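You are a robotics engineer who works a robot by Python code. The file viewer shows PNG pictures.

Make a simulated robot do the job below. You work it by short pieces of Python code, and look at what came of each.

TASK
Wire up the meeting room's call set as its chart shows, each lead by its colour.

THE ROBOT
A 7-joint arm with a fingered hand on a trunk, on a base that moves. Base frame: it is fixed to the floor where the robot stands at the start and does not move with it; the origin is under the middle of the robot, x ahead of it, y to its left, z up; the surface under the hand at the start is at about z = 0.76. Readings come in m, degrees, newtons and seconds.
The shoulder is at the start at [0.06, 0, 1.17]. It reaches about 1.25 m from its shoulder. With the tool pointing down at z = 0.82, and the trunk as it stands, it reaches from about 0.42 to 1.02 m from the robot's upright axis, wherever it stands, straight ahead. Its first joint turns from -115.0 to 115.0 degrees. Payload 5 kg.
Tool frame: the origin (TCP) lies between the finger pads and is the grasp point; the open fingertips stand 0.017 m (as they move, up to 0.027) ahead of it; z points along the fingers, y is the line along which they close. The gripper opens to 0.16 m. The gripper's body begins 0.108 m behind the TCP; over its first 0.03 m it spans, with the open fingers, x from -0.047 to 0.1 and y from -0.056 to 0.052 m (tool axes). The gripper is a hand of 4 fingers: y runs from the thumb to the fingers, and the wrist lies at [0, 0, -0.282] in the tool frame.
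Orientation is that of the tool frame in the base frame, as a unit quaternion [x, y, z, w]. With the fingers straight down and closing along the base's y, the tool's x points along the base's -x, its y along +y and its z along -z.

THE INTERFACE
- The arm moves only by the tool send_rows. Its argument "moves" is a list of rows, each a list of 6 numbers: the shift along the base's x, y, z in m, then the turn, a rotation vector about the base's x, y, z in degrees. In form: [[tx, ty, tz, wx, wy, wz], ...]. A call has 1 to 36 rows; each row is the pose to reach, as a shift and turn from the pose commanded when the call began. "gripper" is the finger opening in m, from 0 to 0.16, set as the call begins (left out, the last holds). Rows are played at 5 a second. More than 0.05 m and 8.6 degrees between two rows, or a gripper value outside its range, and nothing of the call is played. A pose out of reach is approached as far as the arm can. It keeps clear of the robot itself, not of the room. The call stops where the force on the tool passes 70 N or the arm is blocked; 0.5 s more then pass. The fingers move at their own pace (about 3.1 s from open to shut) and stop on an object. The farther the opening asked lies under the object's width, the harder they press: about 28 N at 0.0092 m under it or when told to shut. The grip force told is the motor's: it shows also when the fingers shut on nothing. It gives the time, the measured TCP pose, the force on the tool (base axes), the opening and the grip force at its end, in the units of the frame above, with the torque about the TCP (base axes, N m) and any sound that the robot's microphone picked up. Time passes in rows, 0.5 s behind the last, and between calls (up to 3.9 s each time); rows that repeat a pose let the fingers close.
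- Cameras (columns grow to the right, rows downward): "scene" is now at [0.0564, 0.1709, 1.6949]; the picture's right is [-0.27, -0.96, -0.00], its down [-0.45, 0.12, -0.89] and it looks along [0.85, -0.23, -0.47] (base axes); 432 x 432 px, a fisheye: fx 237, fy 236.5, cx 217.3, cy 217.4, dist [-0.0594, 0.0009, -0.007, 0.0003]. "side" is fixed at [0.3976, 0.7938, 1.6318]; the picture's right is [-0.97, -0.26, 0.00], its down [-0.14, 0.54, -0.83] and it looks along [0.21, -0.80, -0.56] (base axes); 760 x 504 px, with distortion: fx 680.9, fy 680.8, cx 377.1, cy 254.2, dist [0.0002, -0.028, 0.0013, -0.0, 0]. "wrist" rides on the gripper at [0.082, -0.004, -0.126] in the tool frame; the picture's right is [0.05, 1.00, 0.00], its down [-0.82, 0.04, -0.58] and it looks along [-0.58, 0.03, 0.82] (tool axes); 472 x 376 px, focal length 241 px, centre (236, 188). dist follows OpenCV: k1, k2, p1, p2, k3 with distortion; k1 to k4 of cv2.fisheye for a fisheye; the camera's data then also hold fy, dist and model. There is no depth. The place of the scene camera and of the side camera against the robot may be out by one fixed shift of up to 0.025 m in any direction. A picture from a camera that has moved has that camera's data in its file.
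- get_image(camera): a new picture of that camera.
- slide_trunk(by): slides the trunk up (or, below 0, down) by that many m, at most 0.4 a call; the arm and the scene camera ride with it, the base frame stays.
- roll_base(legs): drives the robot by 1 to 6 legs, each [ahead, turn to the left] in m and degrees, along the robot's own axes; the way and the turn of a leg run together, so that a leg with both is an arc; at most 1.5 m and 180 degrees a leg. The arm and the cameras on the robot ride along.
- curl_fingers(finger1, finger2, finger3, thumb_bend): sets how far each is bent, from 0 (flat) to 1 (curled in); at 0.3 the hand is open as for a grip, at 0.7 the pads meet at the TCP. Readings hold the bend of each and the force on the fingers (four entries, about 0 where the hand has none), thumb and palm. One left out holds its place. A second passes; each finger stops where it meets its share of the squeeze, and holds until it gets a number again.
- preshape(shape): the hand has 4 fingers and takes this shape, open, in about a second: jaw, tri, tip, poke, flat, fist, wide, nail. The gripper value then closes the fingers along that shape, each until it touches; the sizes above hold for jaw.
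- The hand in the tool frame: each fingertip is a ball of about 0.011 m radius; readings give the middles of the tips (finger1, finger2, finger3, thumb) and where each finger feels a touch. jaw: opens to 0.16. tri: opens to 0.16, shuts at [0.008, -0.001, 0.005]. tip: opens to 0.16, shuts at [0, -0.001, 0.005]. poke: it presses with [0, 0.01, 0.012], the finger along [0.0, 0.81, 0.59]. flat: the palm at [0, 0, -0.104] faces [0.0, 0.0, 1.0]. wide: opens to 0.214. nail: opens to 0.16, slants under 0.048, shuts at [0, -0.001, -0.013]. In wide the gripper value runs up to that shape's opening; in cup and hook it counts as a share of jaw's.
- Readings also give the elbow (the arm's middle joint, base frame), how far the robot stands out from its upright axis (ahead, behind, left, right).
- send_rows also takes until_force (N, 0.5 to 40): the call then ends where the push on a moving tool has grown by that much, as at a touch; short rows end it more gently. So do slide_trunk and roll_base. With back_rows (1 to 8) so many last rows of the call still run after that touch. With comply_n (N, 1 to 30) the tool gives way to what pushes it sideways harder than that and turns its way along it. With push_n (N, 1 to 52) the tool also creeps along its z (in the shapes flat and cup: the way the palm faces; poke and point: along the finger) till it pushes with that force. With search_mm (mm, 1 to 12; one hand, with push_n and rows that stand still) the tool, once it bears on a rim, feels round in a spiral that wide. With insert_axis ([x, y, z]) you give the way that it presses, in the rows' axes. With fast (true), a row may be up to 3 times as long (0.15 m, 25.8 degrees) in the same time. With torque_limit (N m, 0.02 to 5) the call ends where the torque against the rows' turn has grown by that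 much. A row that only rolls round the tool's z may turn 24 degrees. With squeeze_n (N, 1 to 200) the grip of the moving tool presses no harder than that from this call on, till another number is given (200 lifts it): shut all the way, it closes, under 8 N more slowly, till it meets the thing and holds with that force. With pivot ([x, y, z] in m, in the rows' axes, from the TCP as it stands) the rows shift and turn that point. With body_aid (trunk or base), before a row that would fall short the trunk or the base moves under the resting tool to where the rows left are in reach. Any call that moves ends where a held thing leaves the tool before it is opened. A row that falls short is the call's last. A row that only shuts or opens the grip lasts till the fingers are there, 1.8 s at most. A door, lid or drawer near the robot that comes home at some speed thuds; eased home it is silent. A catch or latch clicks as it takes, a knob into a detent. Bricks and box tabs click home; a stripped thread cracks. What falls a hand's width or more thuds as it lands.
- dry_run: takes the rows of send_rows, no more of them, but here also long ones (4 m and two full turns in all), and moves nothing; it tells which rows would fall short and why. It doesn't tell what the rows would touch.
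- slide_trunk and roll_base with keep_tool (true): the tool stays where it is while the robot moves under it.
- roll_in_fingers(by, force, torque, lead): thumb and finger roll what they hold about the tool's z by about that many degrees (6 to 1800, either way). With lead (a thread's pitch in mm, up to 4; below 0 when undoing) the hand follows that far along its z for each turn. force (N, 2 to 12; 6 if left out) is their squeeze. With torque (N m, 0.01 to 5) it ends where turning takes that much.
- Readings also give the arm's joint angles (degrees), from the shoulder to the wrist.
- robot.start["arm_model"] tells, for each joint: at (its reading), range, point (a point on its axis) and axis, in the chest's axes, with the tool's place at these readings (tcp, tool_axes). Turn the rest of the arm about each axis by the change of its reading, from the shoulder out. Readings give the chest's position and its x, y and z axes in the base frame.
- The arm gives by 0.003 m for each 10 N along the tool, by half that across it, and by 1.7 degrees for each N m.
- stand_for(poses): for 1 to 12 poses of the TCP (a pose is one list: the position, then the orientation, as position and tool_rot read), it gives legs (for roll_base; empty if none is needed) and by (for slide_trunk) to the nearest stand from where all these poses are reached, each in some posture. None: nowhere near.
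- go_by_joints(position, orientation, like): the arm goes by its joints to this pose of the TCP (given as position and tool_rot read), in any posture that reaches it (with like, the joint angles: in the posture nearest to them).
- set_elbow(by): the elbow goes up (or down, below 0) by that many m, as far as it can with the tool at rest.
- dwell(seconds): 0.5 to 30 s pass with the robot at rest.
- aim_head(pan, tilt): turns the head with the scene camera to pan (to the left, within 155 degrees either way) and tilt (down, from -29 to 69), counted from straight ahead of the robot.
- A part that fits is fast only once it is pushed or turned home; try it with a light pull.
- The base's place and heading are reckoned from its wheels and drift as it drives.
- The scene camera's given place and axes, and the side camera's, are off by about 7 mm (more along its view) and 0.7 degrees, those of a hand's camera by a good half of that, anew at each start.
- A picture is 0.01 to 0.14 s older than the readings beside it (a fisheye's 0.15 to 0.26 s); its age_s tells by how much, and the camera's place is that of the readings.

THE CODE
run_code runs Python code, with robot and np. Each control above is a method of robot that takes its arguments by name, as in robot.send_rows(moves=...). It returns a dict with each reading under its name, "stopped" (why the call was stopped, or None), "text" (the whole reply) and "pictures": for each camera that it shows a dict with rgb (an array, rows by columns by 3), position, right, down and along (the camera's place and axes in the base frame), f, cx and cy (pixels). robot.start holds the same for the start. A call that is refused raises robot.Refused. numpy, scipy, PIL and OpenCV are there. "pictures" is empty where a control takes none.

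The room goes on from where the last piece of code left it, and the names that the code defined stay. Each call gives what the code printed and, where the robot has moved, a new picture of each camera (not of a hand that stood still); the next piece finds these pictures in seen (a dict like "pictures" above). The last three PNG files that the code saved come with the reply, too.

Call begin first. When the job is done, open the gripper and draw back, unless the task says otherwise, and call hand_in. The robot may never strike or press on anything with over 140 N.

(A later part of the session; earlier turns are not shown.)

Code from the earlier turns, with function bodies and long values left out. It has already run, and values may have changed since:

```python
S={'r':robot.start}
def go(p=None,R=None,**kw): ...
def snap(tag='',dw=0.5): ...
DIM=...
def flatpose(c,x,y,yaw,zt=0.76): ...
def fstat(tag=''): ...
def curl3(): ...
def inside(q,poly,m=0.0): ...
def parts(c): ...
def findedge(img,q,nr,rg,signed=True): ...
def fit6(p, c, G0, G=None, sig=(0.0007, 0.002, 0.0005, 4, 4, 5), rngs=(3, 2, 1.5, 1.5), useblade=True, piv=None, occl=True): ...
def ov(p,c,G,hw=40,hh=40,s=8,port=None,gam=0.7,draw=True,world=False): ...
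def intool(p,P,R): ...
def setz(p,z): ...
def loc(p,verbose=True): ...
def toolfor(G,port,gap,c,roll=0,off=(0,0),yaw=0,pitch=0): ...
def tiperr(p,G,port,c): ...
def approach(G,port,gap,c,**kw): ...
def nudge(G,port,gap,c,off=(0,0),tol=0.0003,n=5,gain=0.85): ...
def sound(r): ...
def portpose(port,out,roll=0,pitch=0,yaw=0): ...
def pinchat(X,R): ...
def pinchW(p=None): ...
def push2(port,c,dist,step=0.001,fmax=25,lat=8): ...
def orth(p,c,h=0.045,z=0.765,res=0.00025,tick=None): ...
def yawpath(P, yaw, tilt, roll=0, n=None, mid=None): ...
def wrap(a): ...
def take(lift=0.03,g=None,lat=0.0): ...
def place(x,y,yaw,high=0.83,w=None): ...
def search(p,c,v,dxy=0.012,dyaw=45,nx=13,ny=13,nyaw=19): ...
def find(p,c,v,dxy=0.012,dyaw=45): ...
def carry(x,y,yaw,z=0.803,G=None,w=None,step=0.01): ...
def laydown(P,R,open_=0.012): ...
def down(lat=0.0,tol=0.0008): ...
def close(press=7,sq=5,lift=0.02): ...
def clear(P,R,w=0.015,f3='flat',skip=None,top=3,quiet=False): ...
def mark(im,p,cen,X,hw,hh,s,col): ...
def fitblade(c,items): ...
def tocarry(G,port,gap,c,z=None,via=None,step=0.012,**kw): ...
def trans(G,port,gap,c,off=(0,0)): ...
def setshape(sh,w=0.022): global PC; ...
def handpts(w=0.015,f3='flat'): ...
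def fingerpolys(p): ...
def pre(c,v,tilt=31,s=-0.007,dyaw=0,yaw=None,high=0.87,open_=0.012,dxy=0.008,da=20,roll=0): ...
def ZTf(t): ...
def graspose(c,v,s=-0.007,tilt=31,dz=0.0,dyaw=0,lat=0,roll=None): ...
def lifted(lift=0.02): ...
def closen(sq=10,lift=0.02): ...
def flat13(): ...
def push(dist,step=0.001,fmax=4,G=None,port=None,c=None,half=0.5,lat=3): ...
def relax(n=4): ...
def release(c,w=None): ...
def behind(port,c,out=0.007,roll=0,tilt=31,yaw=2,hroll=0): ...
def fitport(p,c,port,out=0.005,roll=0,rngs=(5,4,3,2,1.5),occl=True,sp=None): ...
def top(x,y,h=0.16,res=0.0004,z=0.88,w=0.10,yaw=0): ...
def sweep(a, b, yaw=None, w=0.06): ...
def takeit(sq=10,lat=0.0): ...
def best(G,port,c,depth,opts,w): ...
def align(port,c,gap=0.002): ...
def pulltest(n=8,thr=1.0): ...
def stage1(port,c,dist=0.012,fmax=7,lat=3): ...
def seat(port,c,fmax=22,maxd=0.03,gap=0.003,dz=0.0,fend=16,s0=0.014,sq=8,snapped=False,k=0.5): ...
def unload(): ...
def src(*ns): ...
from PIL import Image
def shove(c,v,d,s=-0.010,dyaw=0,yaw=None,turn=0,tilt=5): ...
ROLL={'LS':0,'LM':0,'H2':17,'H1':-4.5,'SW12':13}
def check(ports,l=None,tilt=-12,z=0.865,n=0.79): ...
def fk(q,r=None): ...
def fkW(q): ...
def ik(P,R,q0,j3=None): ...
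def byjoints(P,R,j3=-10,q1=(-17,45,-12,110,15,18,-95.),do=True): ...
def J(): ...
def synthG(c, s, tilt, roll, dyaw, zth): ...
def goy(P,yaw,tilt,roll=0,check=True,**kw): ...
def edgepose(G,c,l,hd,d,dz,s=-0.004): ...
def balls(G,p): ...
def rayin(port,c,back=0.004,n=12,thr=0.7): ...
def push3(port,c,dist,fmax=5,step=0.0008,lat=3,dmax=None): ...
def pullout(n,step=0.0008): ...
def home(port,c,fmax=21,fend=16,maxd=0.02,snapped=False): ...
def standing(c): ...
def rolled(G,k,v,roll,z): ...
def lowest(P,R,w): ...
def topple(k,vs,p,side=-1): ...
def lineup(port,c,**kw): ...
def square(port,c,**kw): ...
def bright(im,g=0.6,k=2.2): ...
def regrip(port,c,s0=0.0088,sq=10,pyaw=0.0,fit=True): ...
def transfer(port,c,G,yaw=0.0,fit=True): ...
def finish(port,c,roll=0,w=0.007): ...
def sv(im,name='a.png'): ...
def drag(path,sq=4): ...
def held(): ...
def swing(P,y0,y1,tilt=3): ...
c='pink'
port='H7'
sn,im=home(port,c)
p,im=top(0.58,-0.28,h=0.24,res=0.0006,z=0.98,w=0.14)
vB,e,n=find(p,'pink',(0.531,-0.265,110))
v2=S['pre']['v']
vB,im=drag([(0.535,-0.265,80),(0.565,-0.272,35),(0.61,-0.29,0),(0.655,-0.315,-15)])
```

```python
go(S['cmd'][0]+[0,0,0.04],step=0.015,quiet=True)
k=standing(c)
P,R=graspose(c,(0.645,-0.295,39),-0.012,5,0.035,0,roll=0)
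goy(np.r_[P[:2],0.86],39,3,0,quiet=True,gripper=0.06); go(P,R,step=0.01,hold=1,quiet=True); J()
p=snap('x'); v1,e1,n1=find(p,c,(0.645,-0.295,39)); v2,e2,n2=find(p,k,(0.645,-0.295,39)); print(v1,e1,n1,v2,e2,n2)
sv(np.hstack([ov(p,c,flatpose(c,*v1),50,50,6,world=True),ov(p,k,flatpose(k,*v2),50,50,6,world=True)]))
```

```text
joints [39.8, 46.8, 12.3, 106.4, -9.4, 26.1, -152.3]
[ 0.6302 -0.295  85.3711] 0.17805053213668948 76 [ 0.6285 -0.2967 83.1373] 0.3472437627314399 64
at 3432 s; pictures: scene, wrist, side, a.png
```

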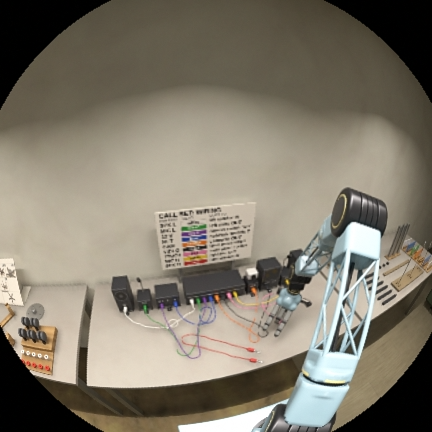

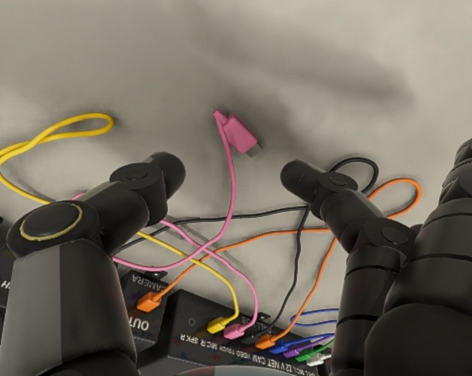

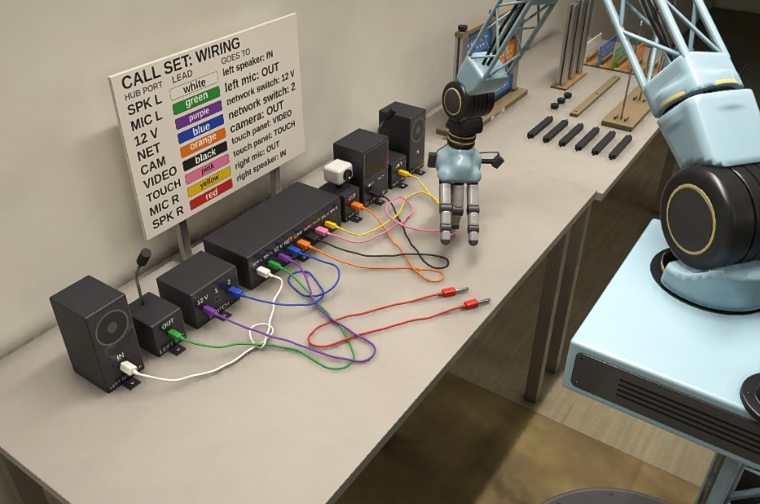

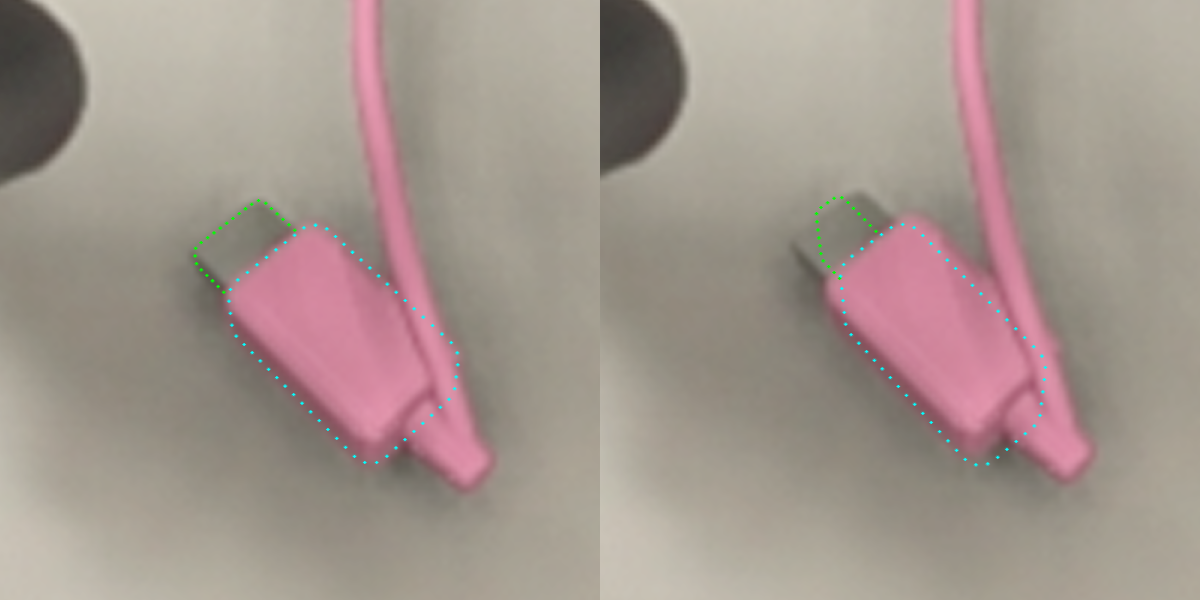

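```python
p,im=top(0.62,-0.31,h=0.2,res=0.0005,z=0.96,w=0.14); sv(im,'a.png'); J()
im=robot.get_image(camera='side')['pictures']['side']['rgb']; sv(np.array(Image.fromarray(im[150:290,330:490]).resize((960,840),Image.BICUBIC)),'b.png')
vB,e,n=find(p,c,(0.630,-0.295,85)); print(vB,e,n)
```

```text
joints [29.5, 33.0, 0.4, 106.6, -0.7, 40.3, -118.8]
[ 0.6309 -0.2951 86.0329] 0.15814031183789662 78
at 3435 s; pictures: scene, wrist, side, a.png, b.png
```

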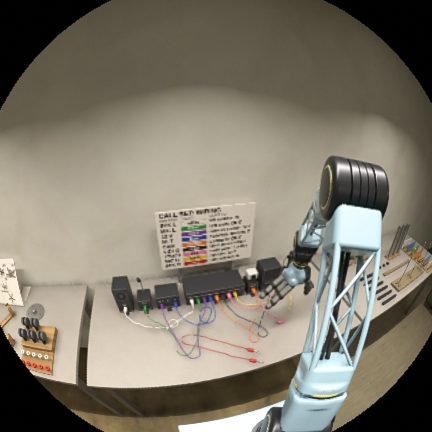

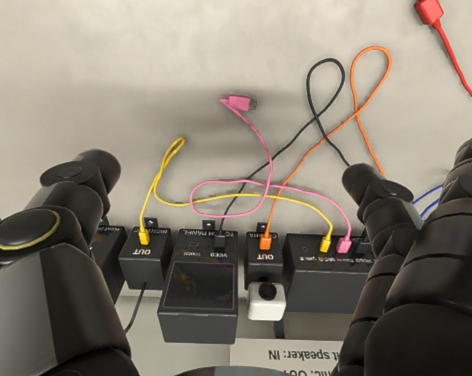

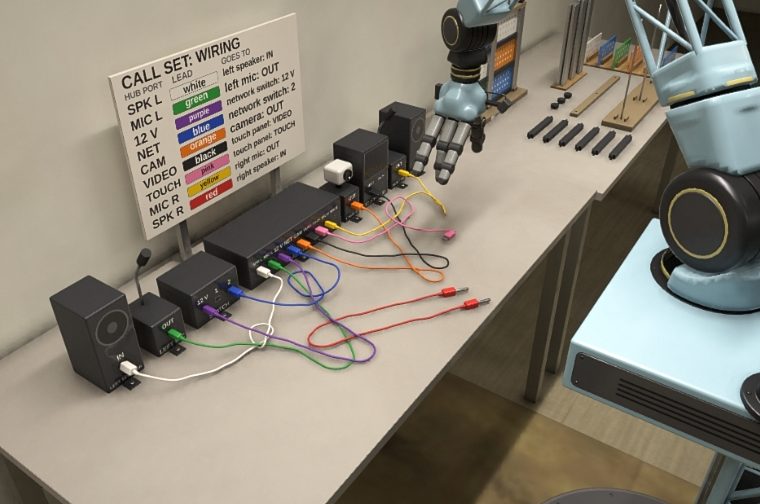

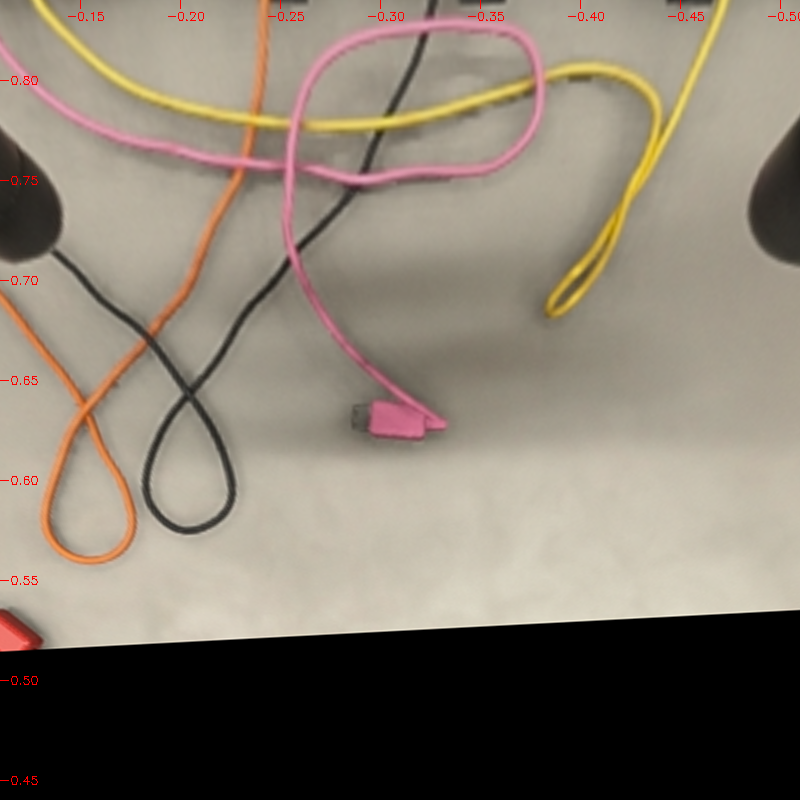

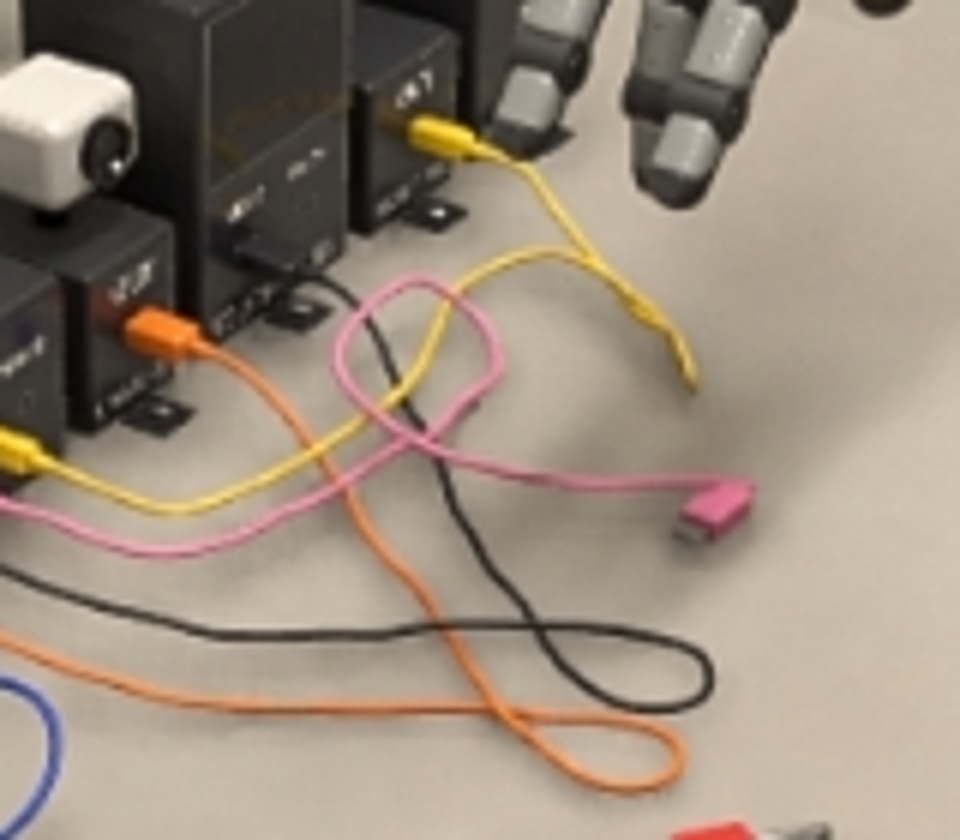

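```python
go(np.array([0.62,-0.32,0.88]),step=0.015,quiet=True)
goy((0.625,-0.32,0.87),-274,2,0,quiet=True,gripper=0.033)
im=pre(c,vB,5,-0.006,0,yaw=-274,open_=0.016); sv(im,'b.png'); J()
v=S['pre']['v']; y=v[2]-86
vB,im=drag([(0.612,-0.31,140+y),(0.585,-0.345,200+y),(0.545,-0.41,230+y),(0.505,-0.51,250+y)],sq=5); sv(im); J()
```

```text
pre [   0.6292   -0.2946 -274.4223] 0.16 75 w 0.0313
clearance mm [('relTPV:th', np.float64(119.5)), ('plugTPV:th', np.float64(130.6))]
joints [-5.5, 63.7, -52.3, 102.8, 68.3, 55.7, 103.0]
touchdown 7 [ 0.6274 -0.317   0.7802] [0.03 0.09 2.33] [0.1, 0.6, 0.0, 0.1, 1.6, 0.0] [None, [0.0056, 0.0247, 0.0192], None, [0.0082, -0.0333, 0.0191]]
pinch bend [0.22, 0.68, 0.22, 0.65] ff [0.0, 3.3, 0.0, 0.0, 3.1, 0.0] tips [-0.0008, 0.0155, 0.005] [0.0008, -0.0209, 0.0045] touch [None, [-0.0002, 0.006, 0.0062], None, [-0.0002, -0.011, 0.0076]] F [-0.1  0.3  0.3]
(0.612, -0.31, np.float64(-220.42231760808096)) [-0.4  0.9  0.1] [0.1, 3.4, 0.0, 0.0, 2.9, 0.0] None
(0.585, -0.345, np.float64(-160.42231760808096)) [-0.6 -0.2 -0.1] [0.1, 3.1, 0.0, 0.0, 2.8, 0.0] None
(0.545, -0.41, np.float64(-130.42231760808096)) [-0.1 -0.3  0.4] [0.0, 3.1, 0.0, 0.0, 2.9, 0.0] None
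(0.505, -0.51, np.float64(-110.42231760808096)) [-0.2  0.8  2. ] [0.1, 3.3, 0.0, 0.0, 4.1, 0.1] None
numpy/_core/fromnumeric.py:3860: RuntimeWarning: Mean of empty slice.
  return _methods._mean(a, axis=axis, dtype=dtype,
numpy/_core/_methods.py:144: RuntimeWarning: invalid value encountered in scalar divide
  ret = ret.dtype.type(ret / rcount)
now [   0.5059   -0.5156 -109.9779] nan 0
joints [26.4, 49.7, -25.2, 104.6, 30.3, 29.6, -49.2]
at 3482 s; pictures: scene, wrist, side, b.png, a.png
```

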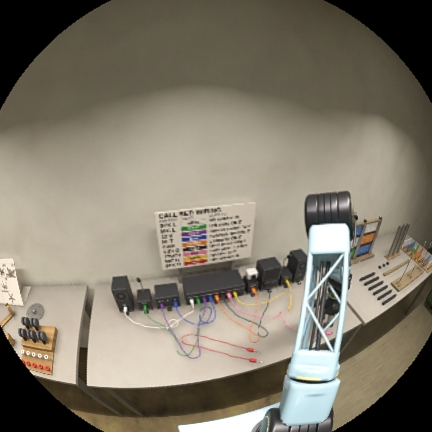

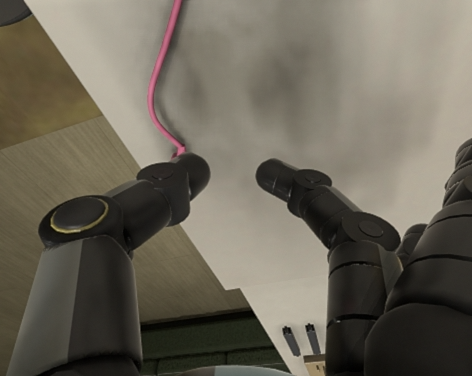

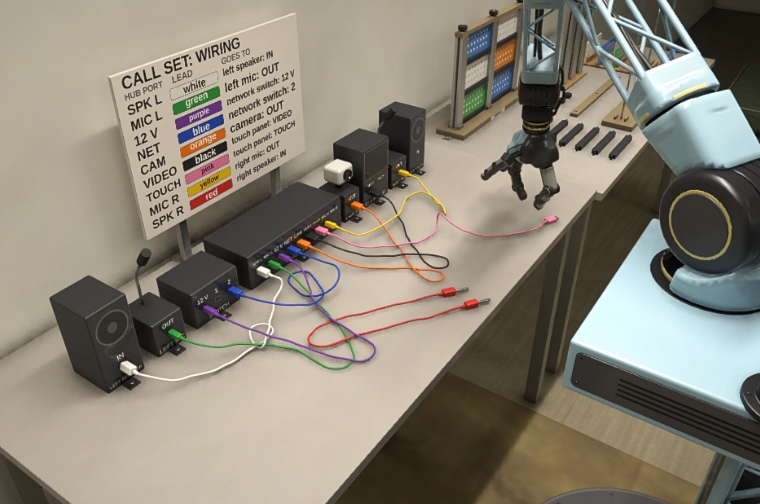

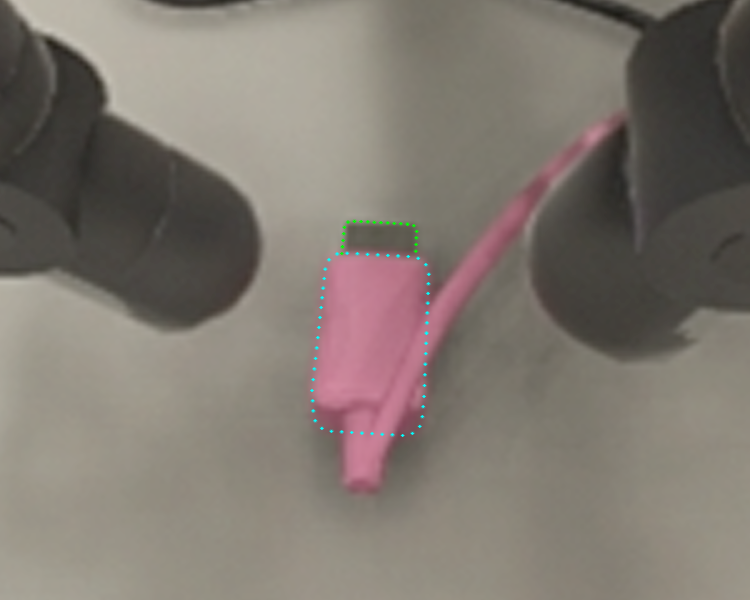

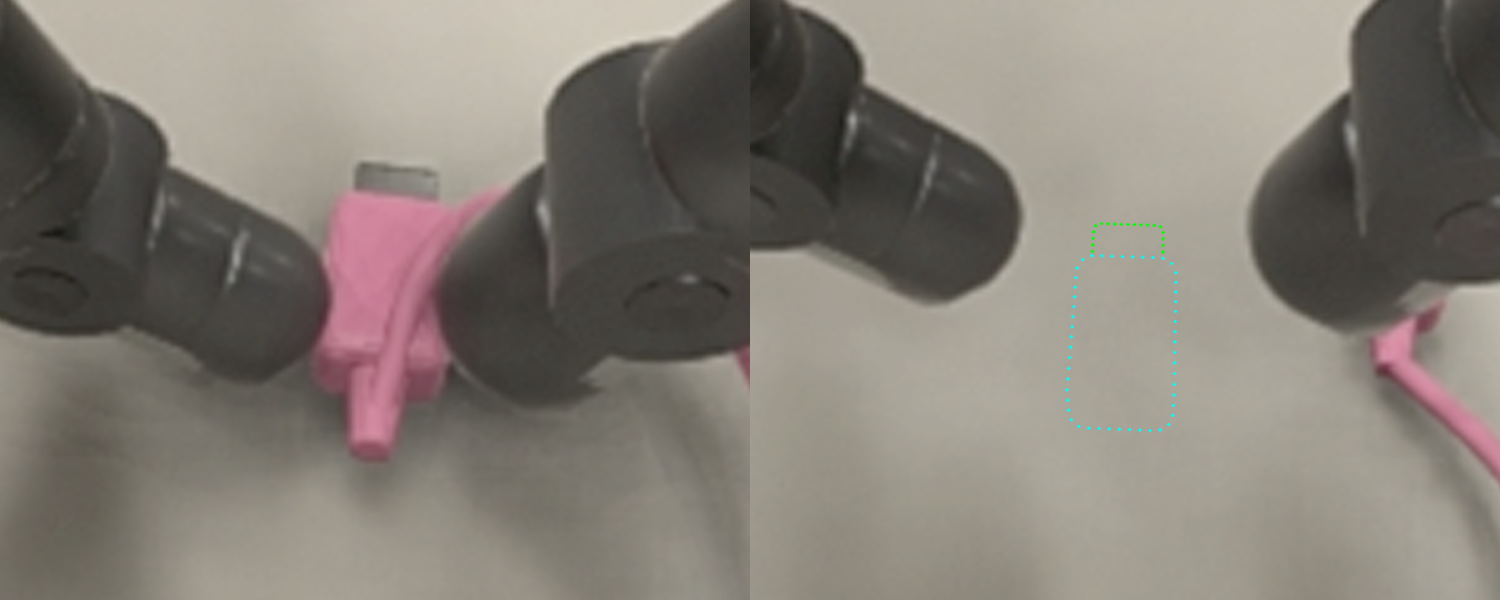

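```python
go(S['cmd'][0]+[0,0,0.06],step=0.015,quiet=True)
p,im=top(0.52,-0.40,h=0.22,res=0.0006,z=0.99,w=0.14); sv(im,'a.png'); J()
```

```text
joints [40.4, 28.0, -1.2, 110.7, 0.9, 40.7, -132.1]
at 3488 s; pictures: scene, wrist, side, a.png
```

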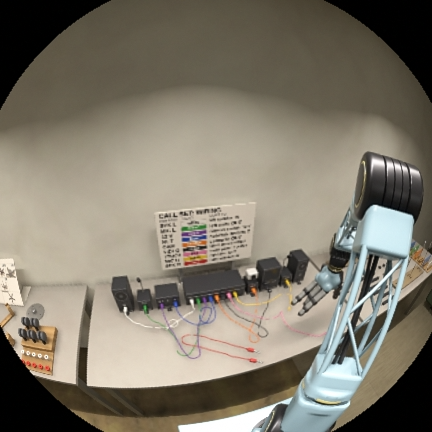

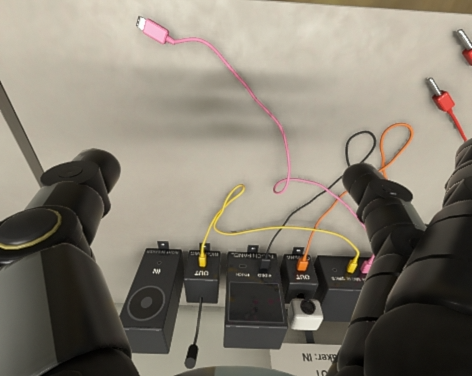

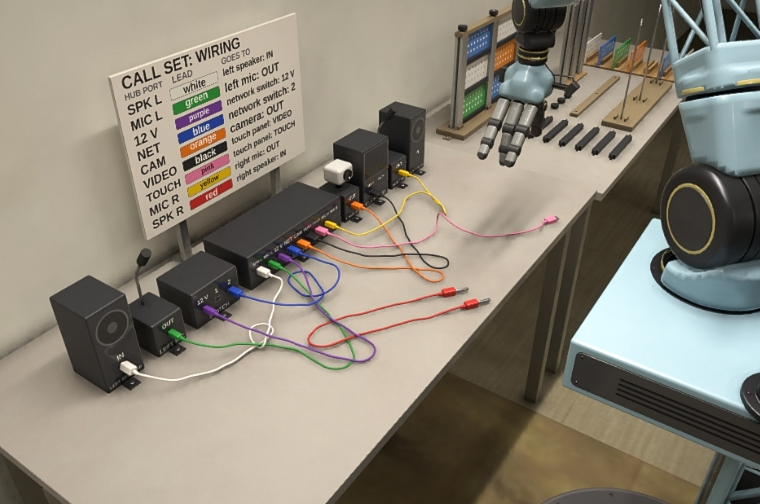

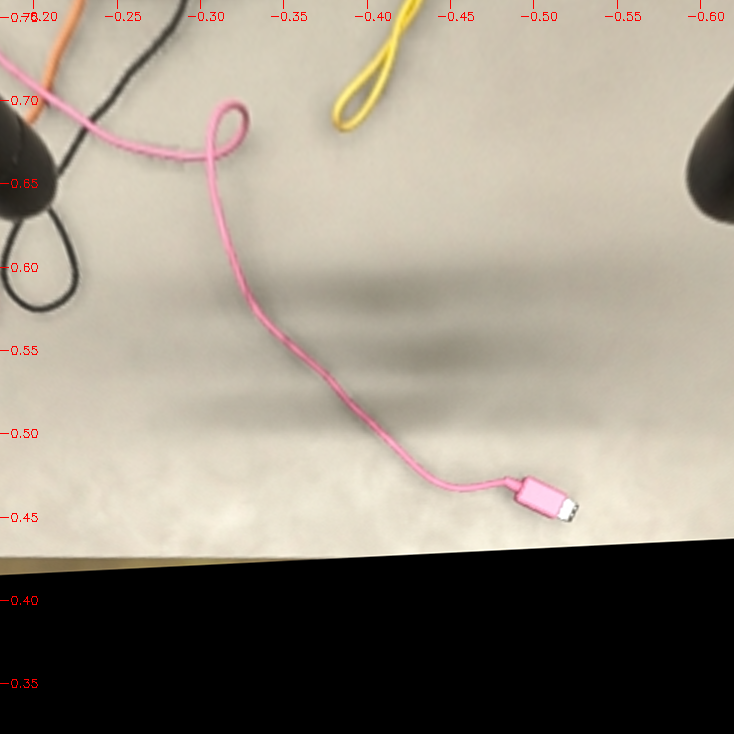

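```python
vB,e,n=find(p,c,(0.456,-0.517,-115)); print(vB,e,n)
go(np.array([0.48,-0.48,0.90]),step=0.015,quiet=True); setshape('nail',0.0275)
im=pre(c,vB,tilt=12,s=-0.0025,open_=0.011,roll=4.2,dyaw=4,yaw=-111); sv(im,'a.png'); J()
d=S['pre']; P,R=graspose(c,d['v'],d['s'],d['tilt'],0,d['dyaw']); print([ (P+R.apply(t)).round(4) for t in d['p']['tips']])
```

```text
[   0.4561   -0.5157 -115.7899] 0.2355740278320564 81
pre [   0.4543   -0.5182 -115.8123] 0.12 80 w 0.0282
clearance mm [('relRM:f1', np.float64(226.9)), ('plugRM:f1', np.float64(237.6))]
joints [25.5, 50.4, -26.6, 112.2, 39.4, 16.1, -57.2]
[array([ 0.591 , -0.5142,  0.7783]), array([ 0.4885, -0.5054,  0.7742]), array([ 0.5693, -0.5685,  0.7913]), array([ 0.4403, -0.4859,  0.7735])]
at 3500 s; pictures: scene, wrist, side, a.png
```

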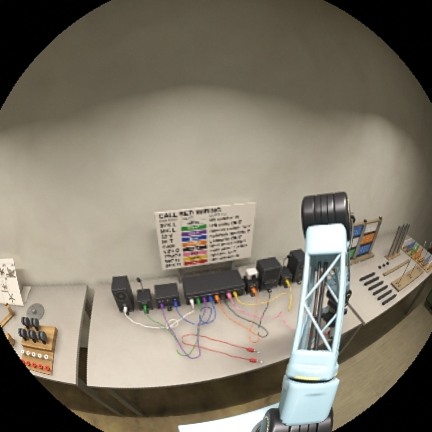

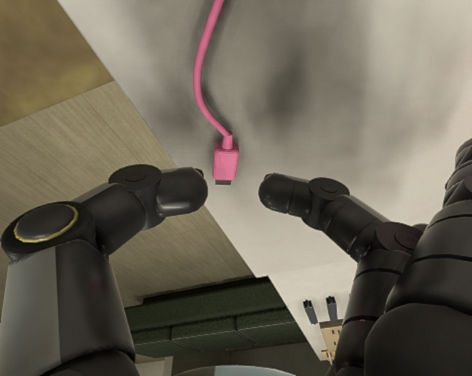

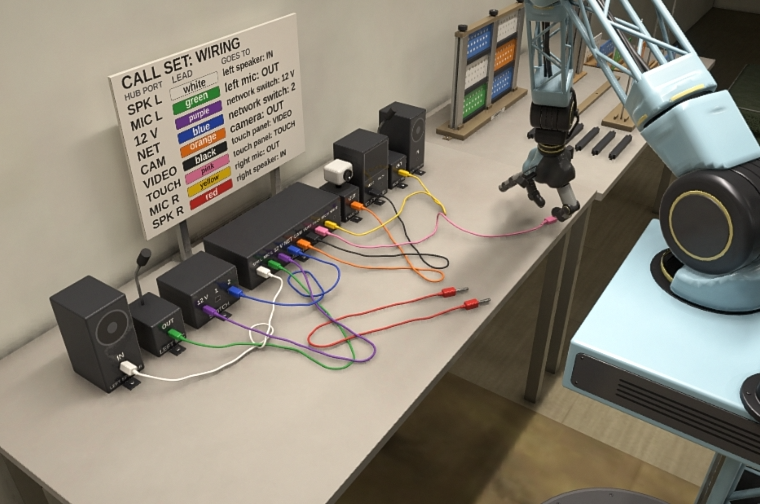

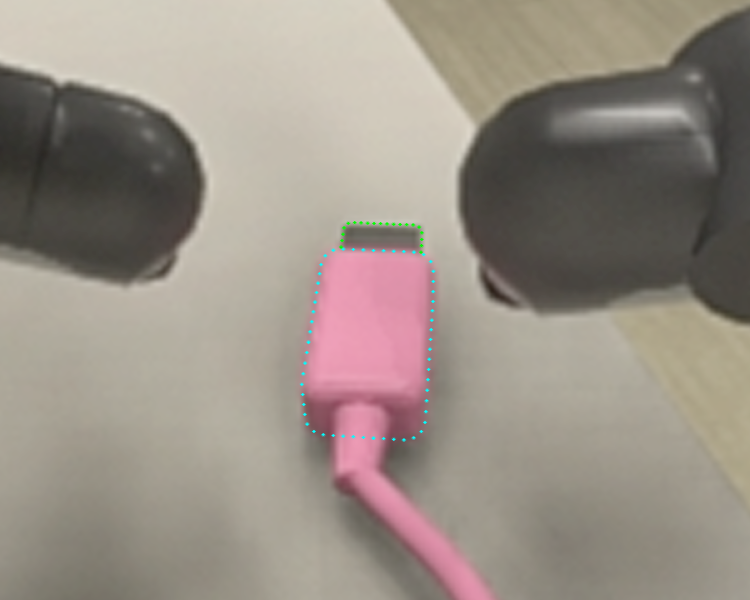

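```python
im=takeit(10); sv(im); J()
if S['hold']['held']: best(S['hold']['G'],'TPT',c,0.005,[(2,0,2),(3.5,0,3.5),(4,0,2)],DIM[c][1]-0.005)
```

```text
touchdown 0 [ 0.4667 -0.4991  0.7612] [-0.3   0.12  1.87] [0.0, 0.0, 0.0, 0.0, 2.3, 0.0] [None, None, None, [0.0085, -0.0277, -0.0026]]
down [   0.4549   -0.5179 -115.8694] 0.13 80 s -3.0 lat 0.8 h 7.6
closed bend [0.15, 0.73, 0.24, 0.57] ff [3.5, 7.7, 0.1, 0.0, 7.7, 0.0] tips [-0.0001, 0.0151, -0.0117] [0.0001, -0.0195, -0.0137] touch [[0.0311, 0.1077, 0.0064], [0.0011, 0.0067, -0.011], None, [-0.0011, -0.0096, -0.0105]] F [ 1.5 -0.4  2.6]
lift bend [0.23, 0.73, 0.27, 0.57] ff [0.0, 7.7, 0.0, 0.0, 7.7, 0.0] tips [-0.0001, 0.0151, -0.0117] [0.0001, -0.0195, -0.0137] touch [None, [0.0012, 0.0068, -0.0114], None, [-0.0012, -0.0098, -0.0107]] F [ 0.1 -0.6 -0.1]
fit6 d(mm) [-0.6   0.07  0.75] rot(r,p,y) [0.  2.4 0.9] res 0.14 n 52 30
balls from rear centre (mm) [ 3.  15.9  6.7] [  4.6 -18.8   6.2] hand vs plug ytr [ 3.4 14.7  4. ]
flat bend [0.0, 0.73, 0.0, 0.57] ff [0.0, 7.6, 0.0, 0.1, 7.7, 0.1] tips [-0.0001, 0.0151, -0.0117] [0.0001, -0.0195, -0.0137] touch [None, [0.0015, 0.0067, -0.0108], None, [-0.0012, -0.0094, -0.011]] F [0.3 0.2 0. ]
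joints [26.6, 50.3, -25.2, 112.7, 39.1, 14.2, -57.2]
(2, 0, 2) clearance mm [('CAM:f3', np.float64(-0.5)), ('plugTPV:f2', np.float64(-0.3))]
(3.5, 0, 3.5) clearance mm [('plugTPV:f2', np.float64(1.2)), ('CAM:f3', np.float64(2.7))]
(4, 0, 2) clearance mm [('plugTPV:f2', np.float64(0.6)), ('CAM:f3', np.float64(3.8))]
at 3514 s; pictures: scene, wrist, side, a.png
```

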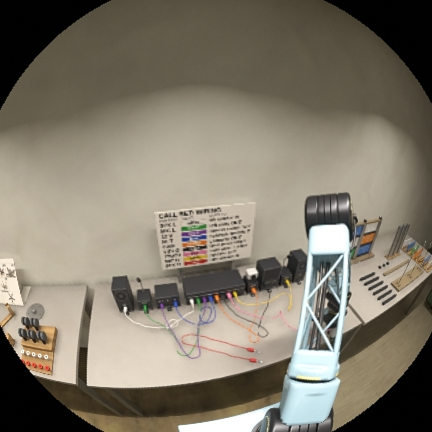

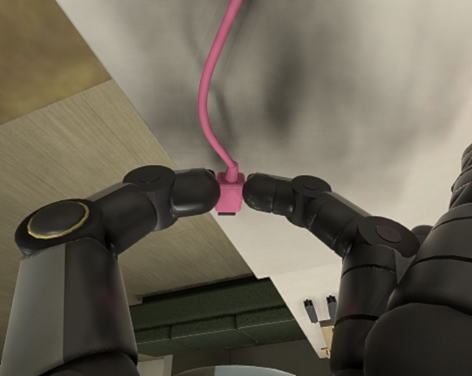

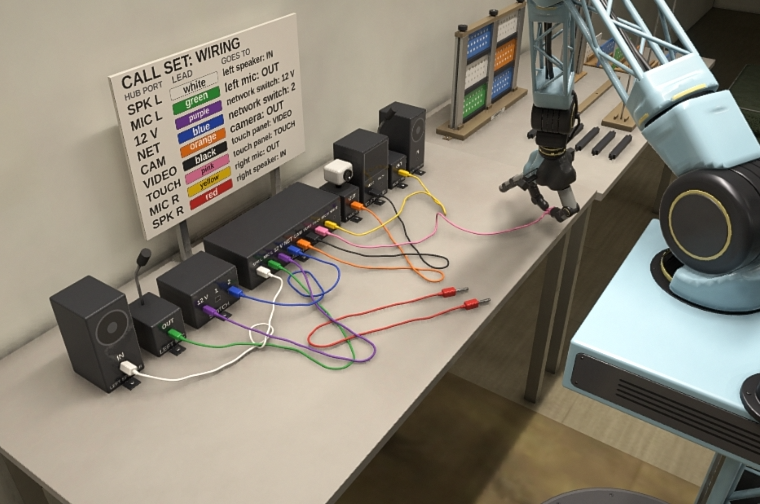

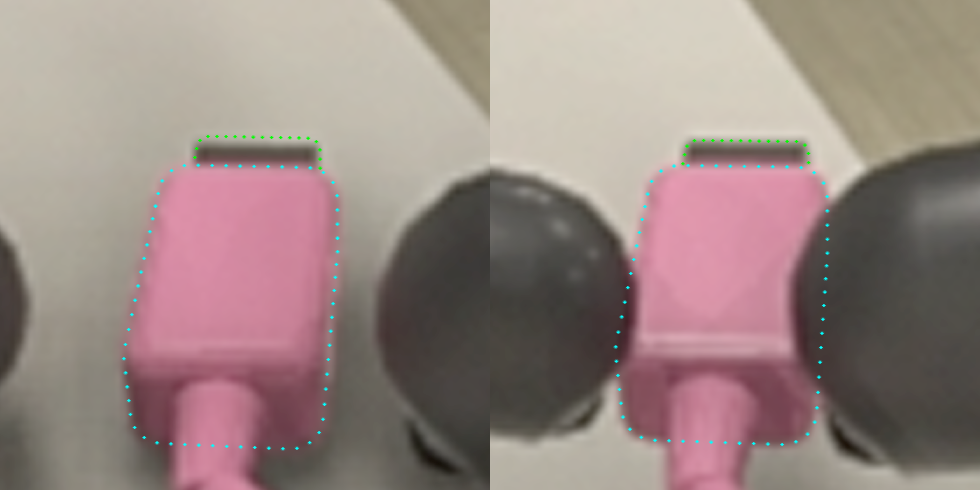

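```python
port='TPT'
go(np.r_[S['cmd'][0][:2],0.805],step=0.006,quiet=True); assert held()
for P,y in [((0.52,-0.53,0.815),-50),((0.61,-0.50,0.83),0),((0.72,-0.40,0.85),7)]:
    goy(P,y,13,4,step=0.008,astep=3,quiet=True); assert held()
J(); fstat()
p=snap('hold'); G=fit6(p,c,S['hold']['G0'],S['hold']['G'],sig=(0.001,0.002,0.001,5,8,5)); balls(G,p); sv(ov(p,c,G,35,35,7))
```

```text
joints [46.7, 51.7, 16.4, 90.5, -1.9, 32.1, -132.1]
 bend [0.0, 0.73, 0.0, 0.57] ff [0.0, 7.4, 0.0, 0.0, 7.6, 0.0] tips [-0.0001, 0.0151, -0.0117] [0.0001, -0.0195, -0.0137] touch [None, [0.0014, 0.0083, -0.0104], None, [-0.0001, -0.01, -0.0113]] F [0.5 0.5 0.5]
fit6 d(mm) [ 0.48  0.24 -1.4 ] rot(r,p,y) [-0.  -0.8  1.4] res 0.25 n 51 32
balls from rear centre (mm) [ 2.1 15.7  8.9] [  3.3 -18.9   8.3] hand vs plug ytr [ 2.7 11.6  4.3]
at 3528 s; pictures: scene, wrist, side, a.png
```

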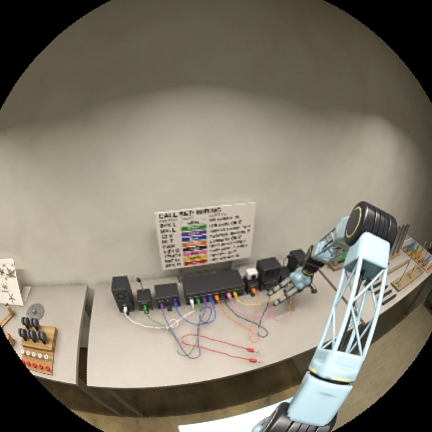

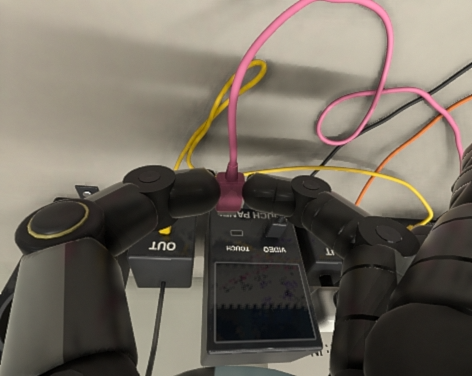

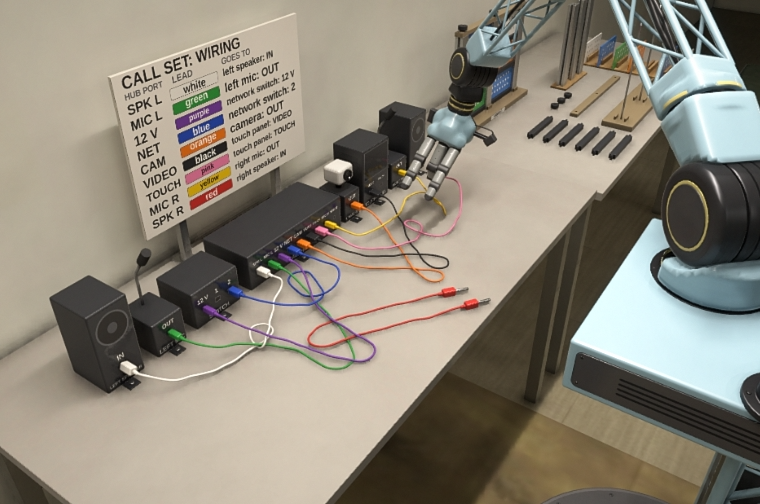

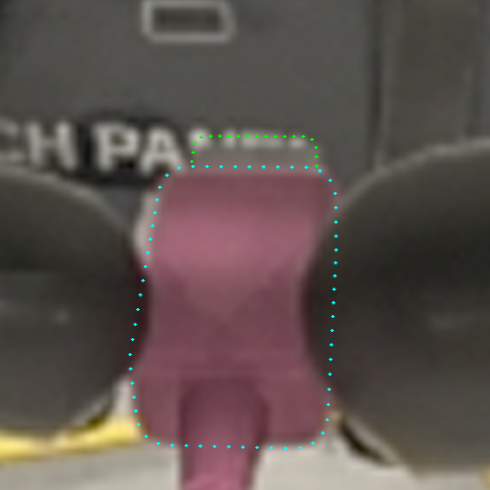

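```python
im=lineup(port,c,yaw=3.0,roll=2.5); sv(im)
```

```text
carried bend [0.0, 0.73, 0.0, 0.57] ff [0.0, 7.3, 0.0, 0.0, 7.7, 0.0] tips [-0.0001, 0.0151, -0.0117] [0.0001, -0.0195, -0.0137] touch [None, [0.0006, 0.0066, -0.0092], None, [0.0009, -0.0099, -0.0113]] F [-0.2 -0.3 -0.8]
loc 5 shift [-0.09  0.46 -0.3 ] res 0.02 ['L_TPV', 'TPT', 'L_TPT', 'N5_-1', 'N5_1']
fit6 d(mm) [-0.63 -0.01  0.45] rot(r,p,y) [0.7 2.5 1.1] res 0.2 n 52 18
tip-port mm [-69.06  -2.26  -0.3 ] ypr [3.  0.4 3. ]
joints [45.0, 58.6, 18.3, 85.7, -1.3, 29.8, -130.6]
balls from rear centre (mm) [ 3.1 15.9  6.8] [  4.5 -18.7   6.8] hand vs plug ytr [ 3.2 14.8  3.3]
clearance mm [('plugTPV:f2', np.float64(-0.3)), ('CAM:f3', np.float64(1.1)), ('CAMhead:f3', np.float64(3.1))]
tip-port mm [-16.19   0.07   0.17] ypr [3.1 0.3 3. ]
loc: too few 1
tip-port mm [-4.27 -0.32  0.14] ypr [2.9 0.3 3. ]
loc: too few 1
tip-port mm [-3.3   0.79 -0.78] ypr [2.9 0.3 3.1]
loc: too few 1
tip-port mm [-1.44  0.09  0.25] ypr [3.  0.3 3.1]
at 3538 s; pictures: scene, wrist, side, a.png
```

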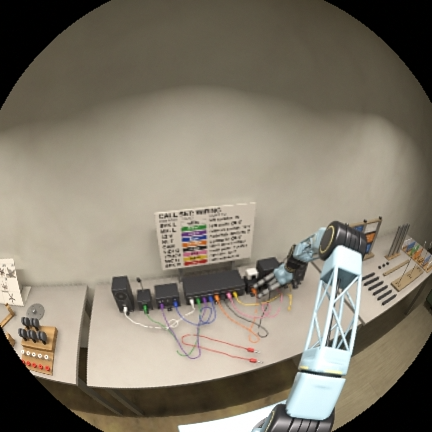

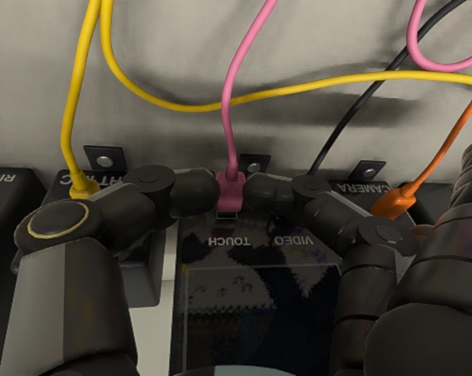

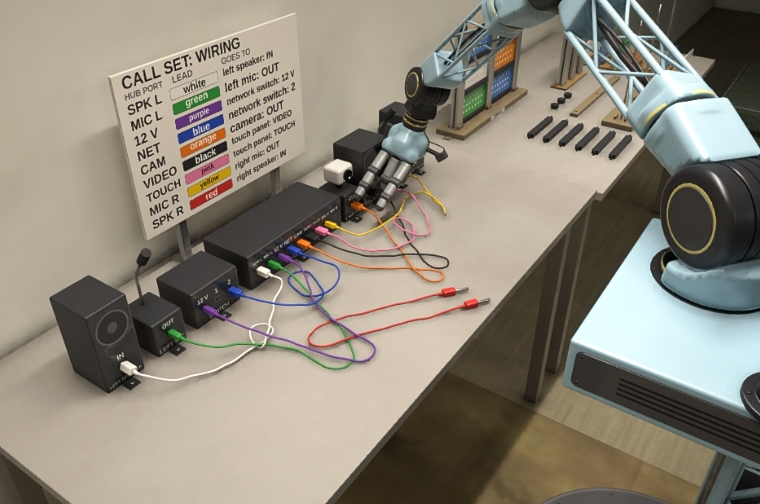

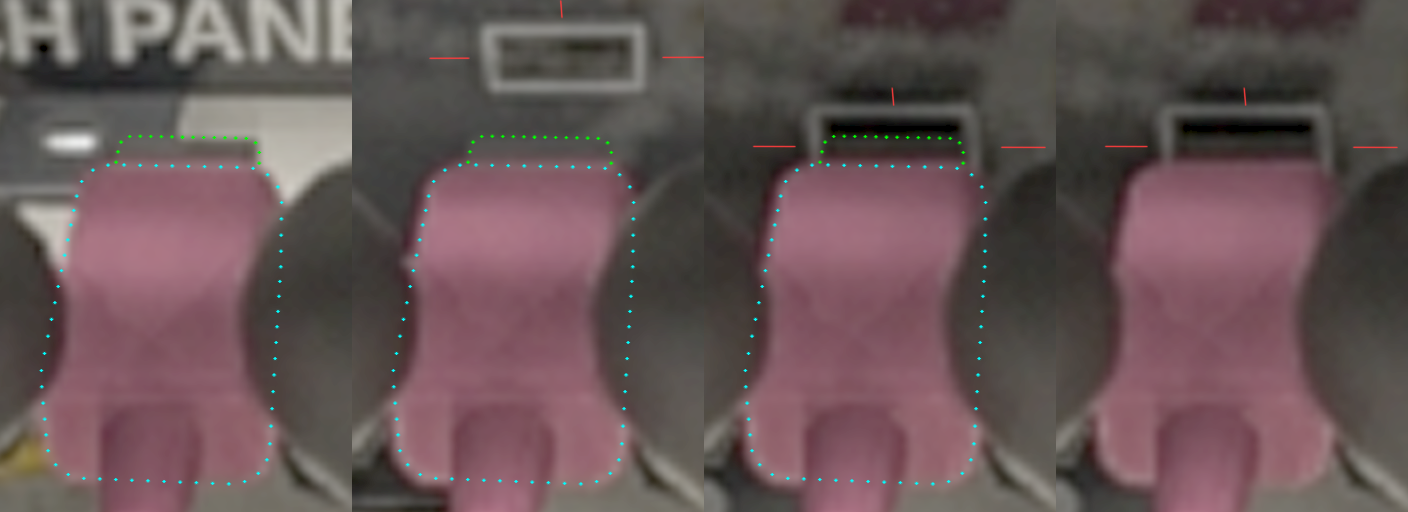

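```python
e,im=push3(port,c,0.010,fmax=6.8,dmax=6); sv(im)
```

```text
-0.1:[-0.1 -0.1 0.0] f2 7.3 th 7.6 | -0.1:[0.2 -0.3 -0.5] f2 7.3 th 7.5 | 0.0:[-1.2 -0.2 0.3] f2 7.4 th 7.9 | 1.5:[-2.5 -0.0 0.5] f2 7.8 th 7.5 | 1.7:[-3.3 0.6 0.5] f2 7.9 th 7.4 | 2.8:[-4.0 0.3 0.2] f2 7.9 th 7.7 | 2.8:[-4.0 0.4 0.4] f2 7.9 th 7.7 | 3.0:[-5.5 0.1 0.8] f2 7.9 th 7.4 | 3.4:[-6.1 -0.2 0.8] f2 7.8 th 7.7 | 5.1:[-6.6 -0.2 1.2] f2 7.9 th 8.0 | 5.4:[-6.6 -0.2 0.9] f2 7.9 th 7.7 | 6.1:[-6.8 -0.1 1.6] f2 7.8 th 7.3
loc: too few 1
tip-port mm [ 6.28 -1.42  2.79] ypr [3.  0.3 3. ]
 bend [0.0, 0.73, 0.0, 0.57] ff [0.0, 7.8, 0.1, 0.0, 7.5, 0.0] tips [-0.0005, 0.0146, -0.0131] [0.0001, -0.0181, -0.0134] touch [None, [0.0003, 0.0072, -0.0098], None, [0.0022, -0.0105, -0.0103]] F [-6.1 -0.4  1.3]
at 3552 s; pictures: scene, wrist, side, a.png
```

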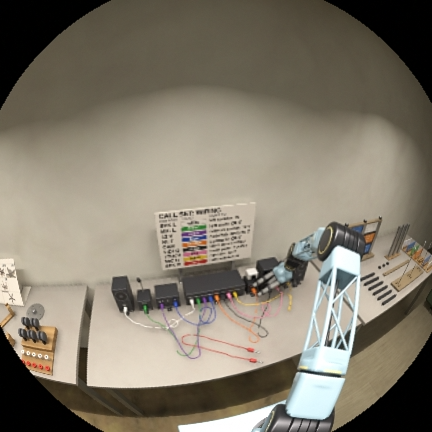

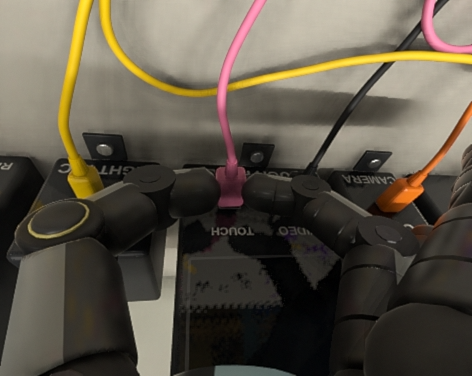

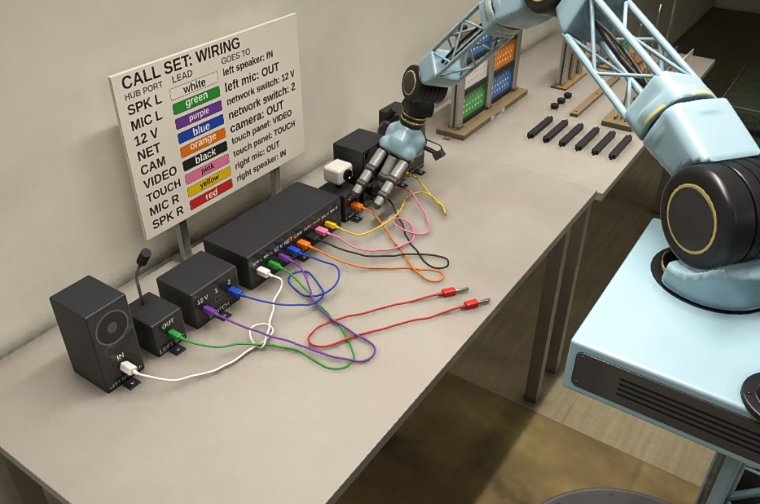

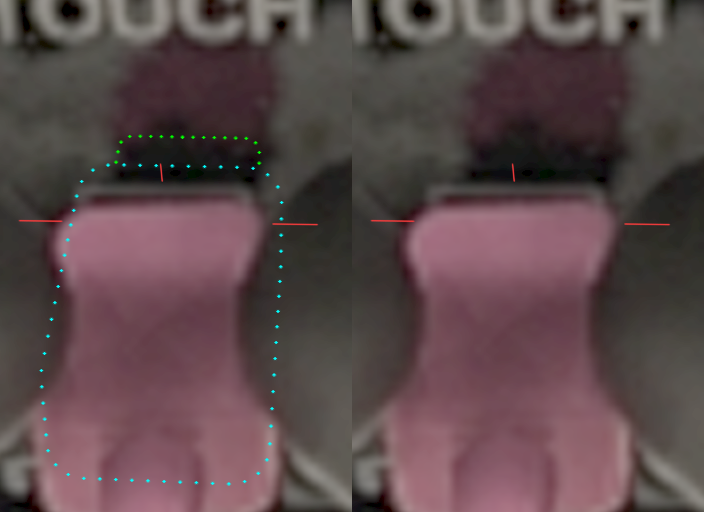

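```python
go(S['cmd'][0]+[-0.0012,0.0004,-0.0012],hold=2,quiet=True)
ok=pulltest(10,0.8); print(ok); assert ok
release(c,DIM[c][1]+0.005)
im=behind(port,c,0.005,2); sv(im); J()
```

```text
pull [np.float64(-3.0), np.float64(-1.8), np.float64(0.9)]
True
open bend [0.01, 0.7, 0.01, 0.55] ff [0.0, 0.1, 0.0, 0.0, 0.0, 0.1] tips [-0.0002, 0.0205, -0.0119] [-0.0001, -0.024, -0.0146] touch None F [-0.2  0.1  0.3]
loc 8 shift [-1.65  0.47 -0.85] res 0.03 ['L_CAM', 'L_TPT', 'RS', 'N4_-1', 'N4_1', 'N5_1', 'N6_1', 'N7_1']
fitport TPT out mm 5.7 roll 0.4 pitch 2.1 yaw 6.6 res 0.07 78
joints [49.5, 56.5, 24.4, 94.1, 0.9, 7.6, -132.8]
at 3571 s; pictures: scene, wrist, side, a.png
```

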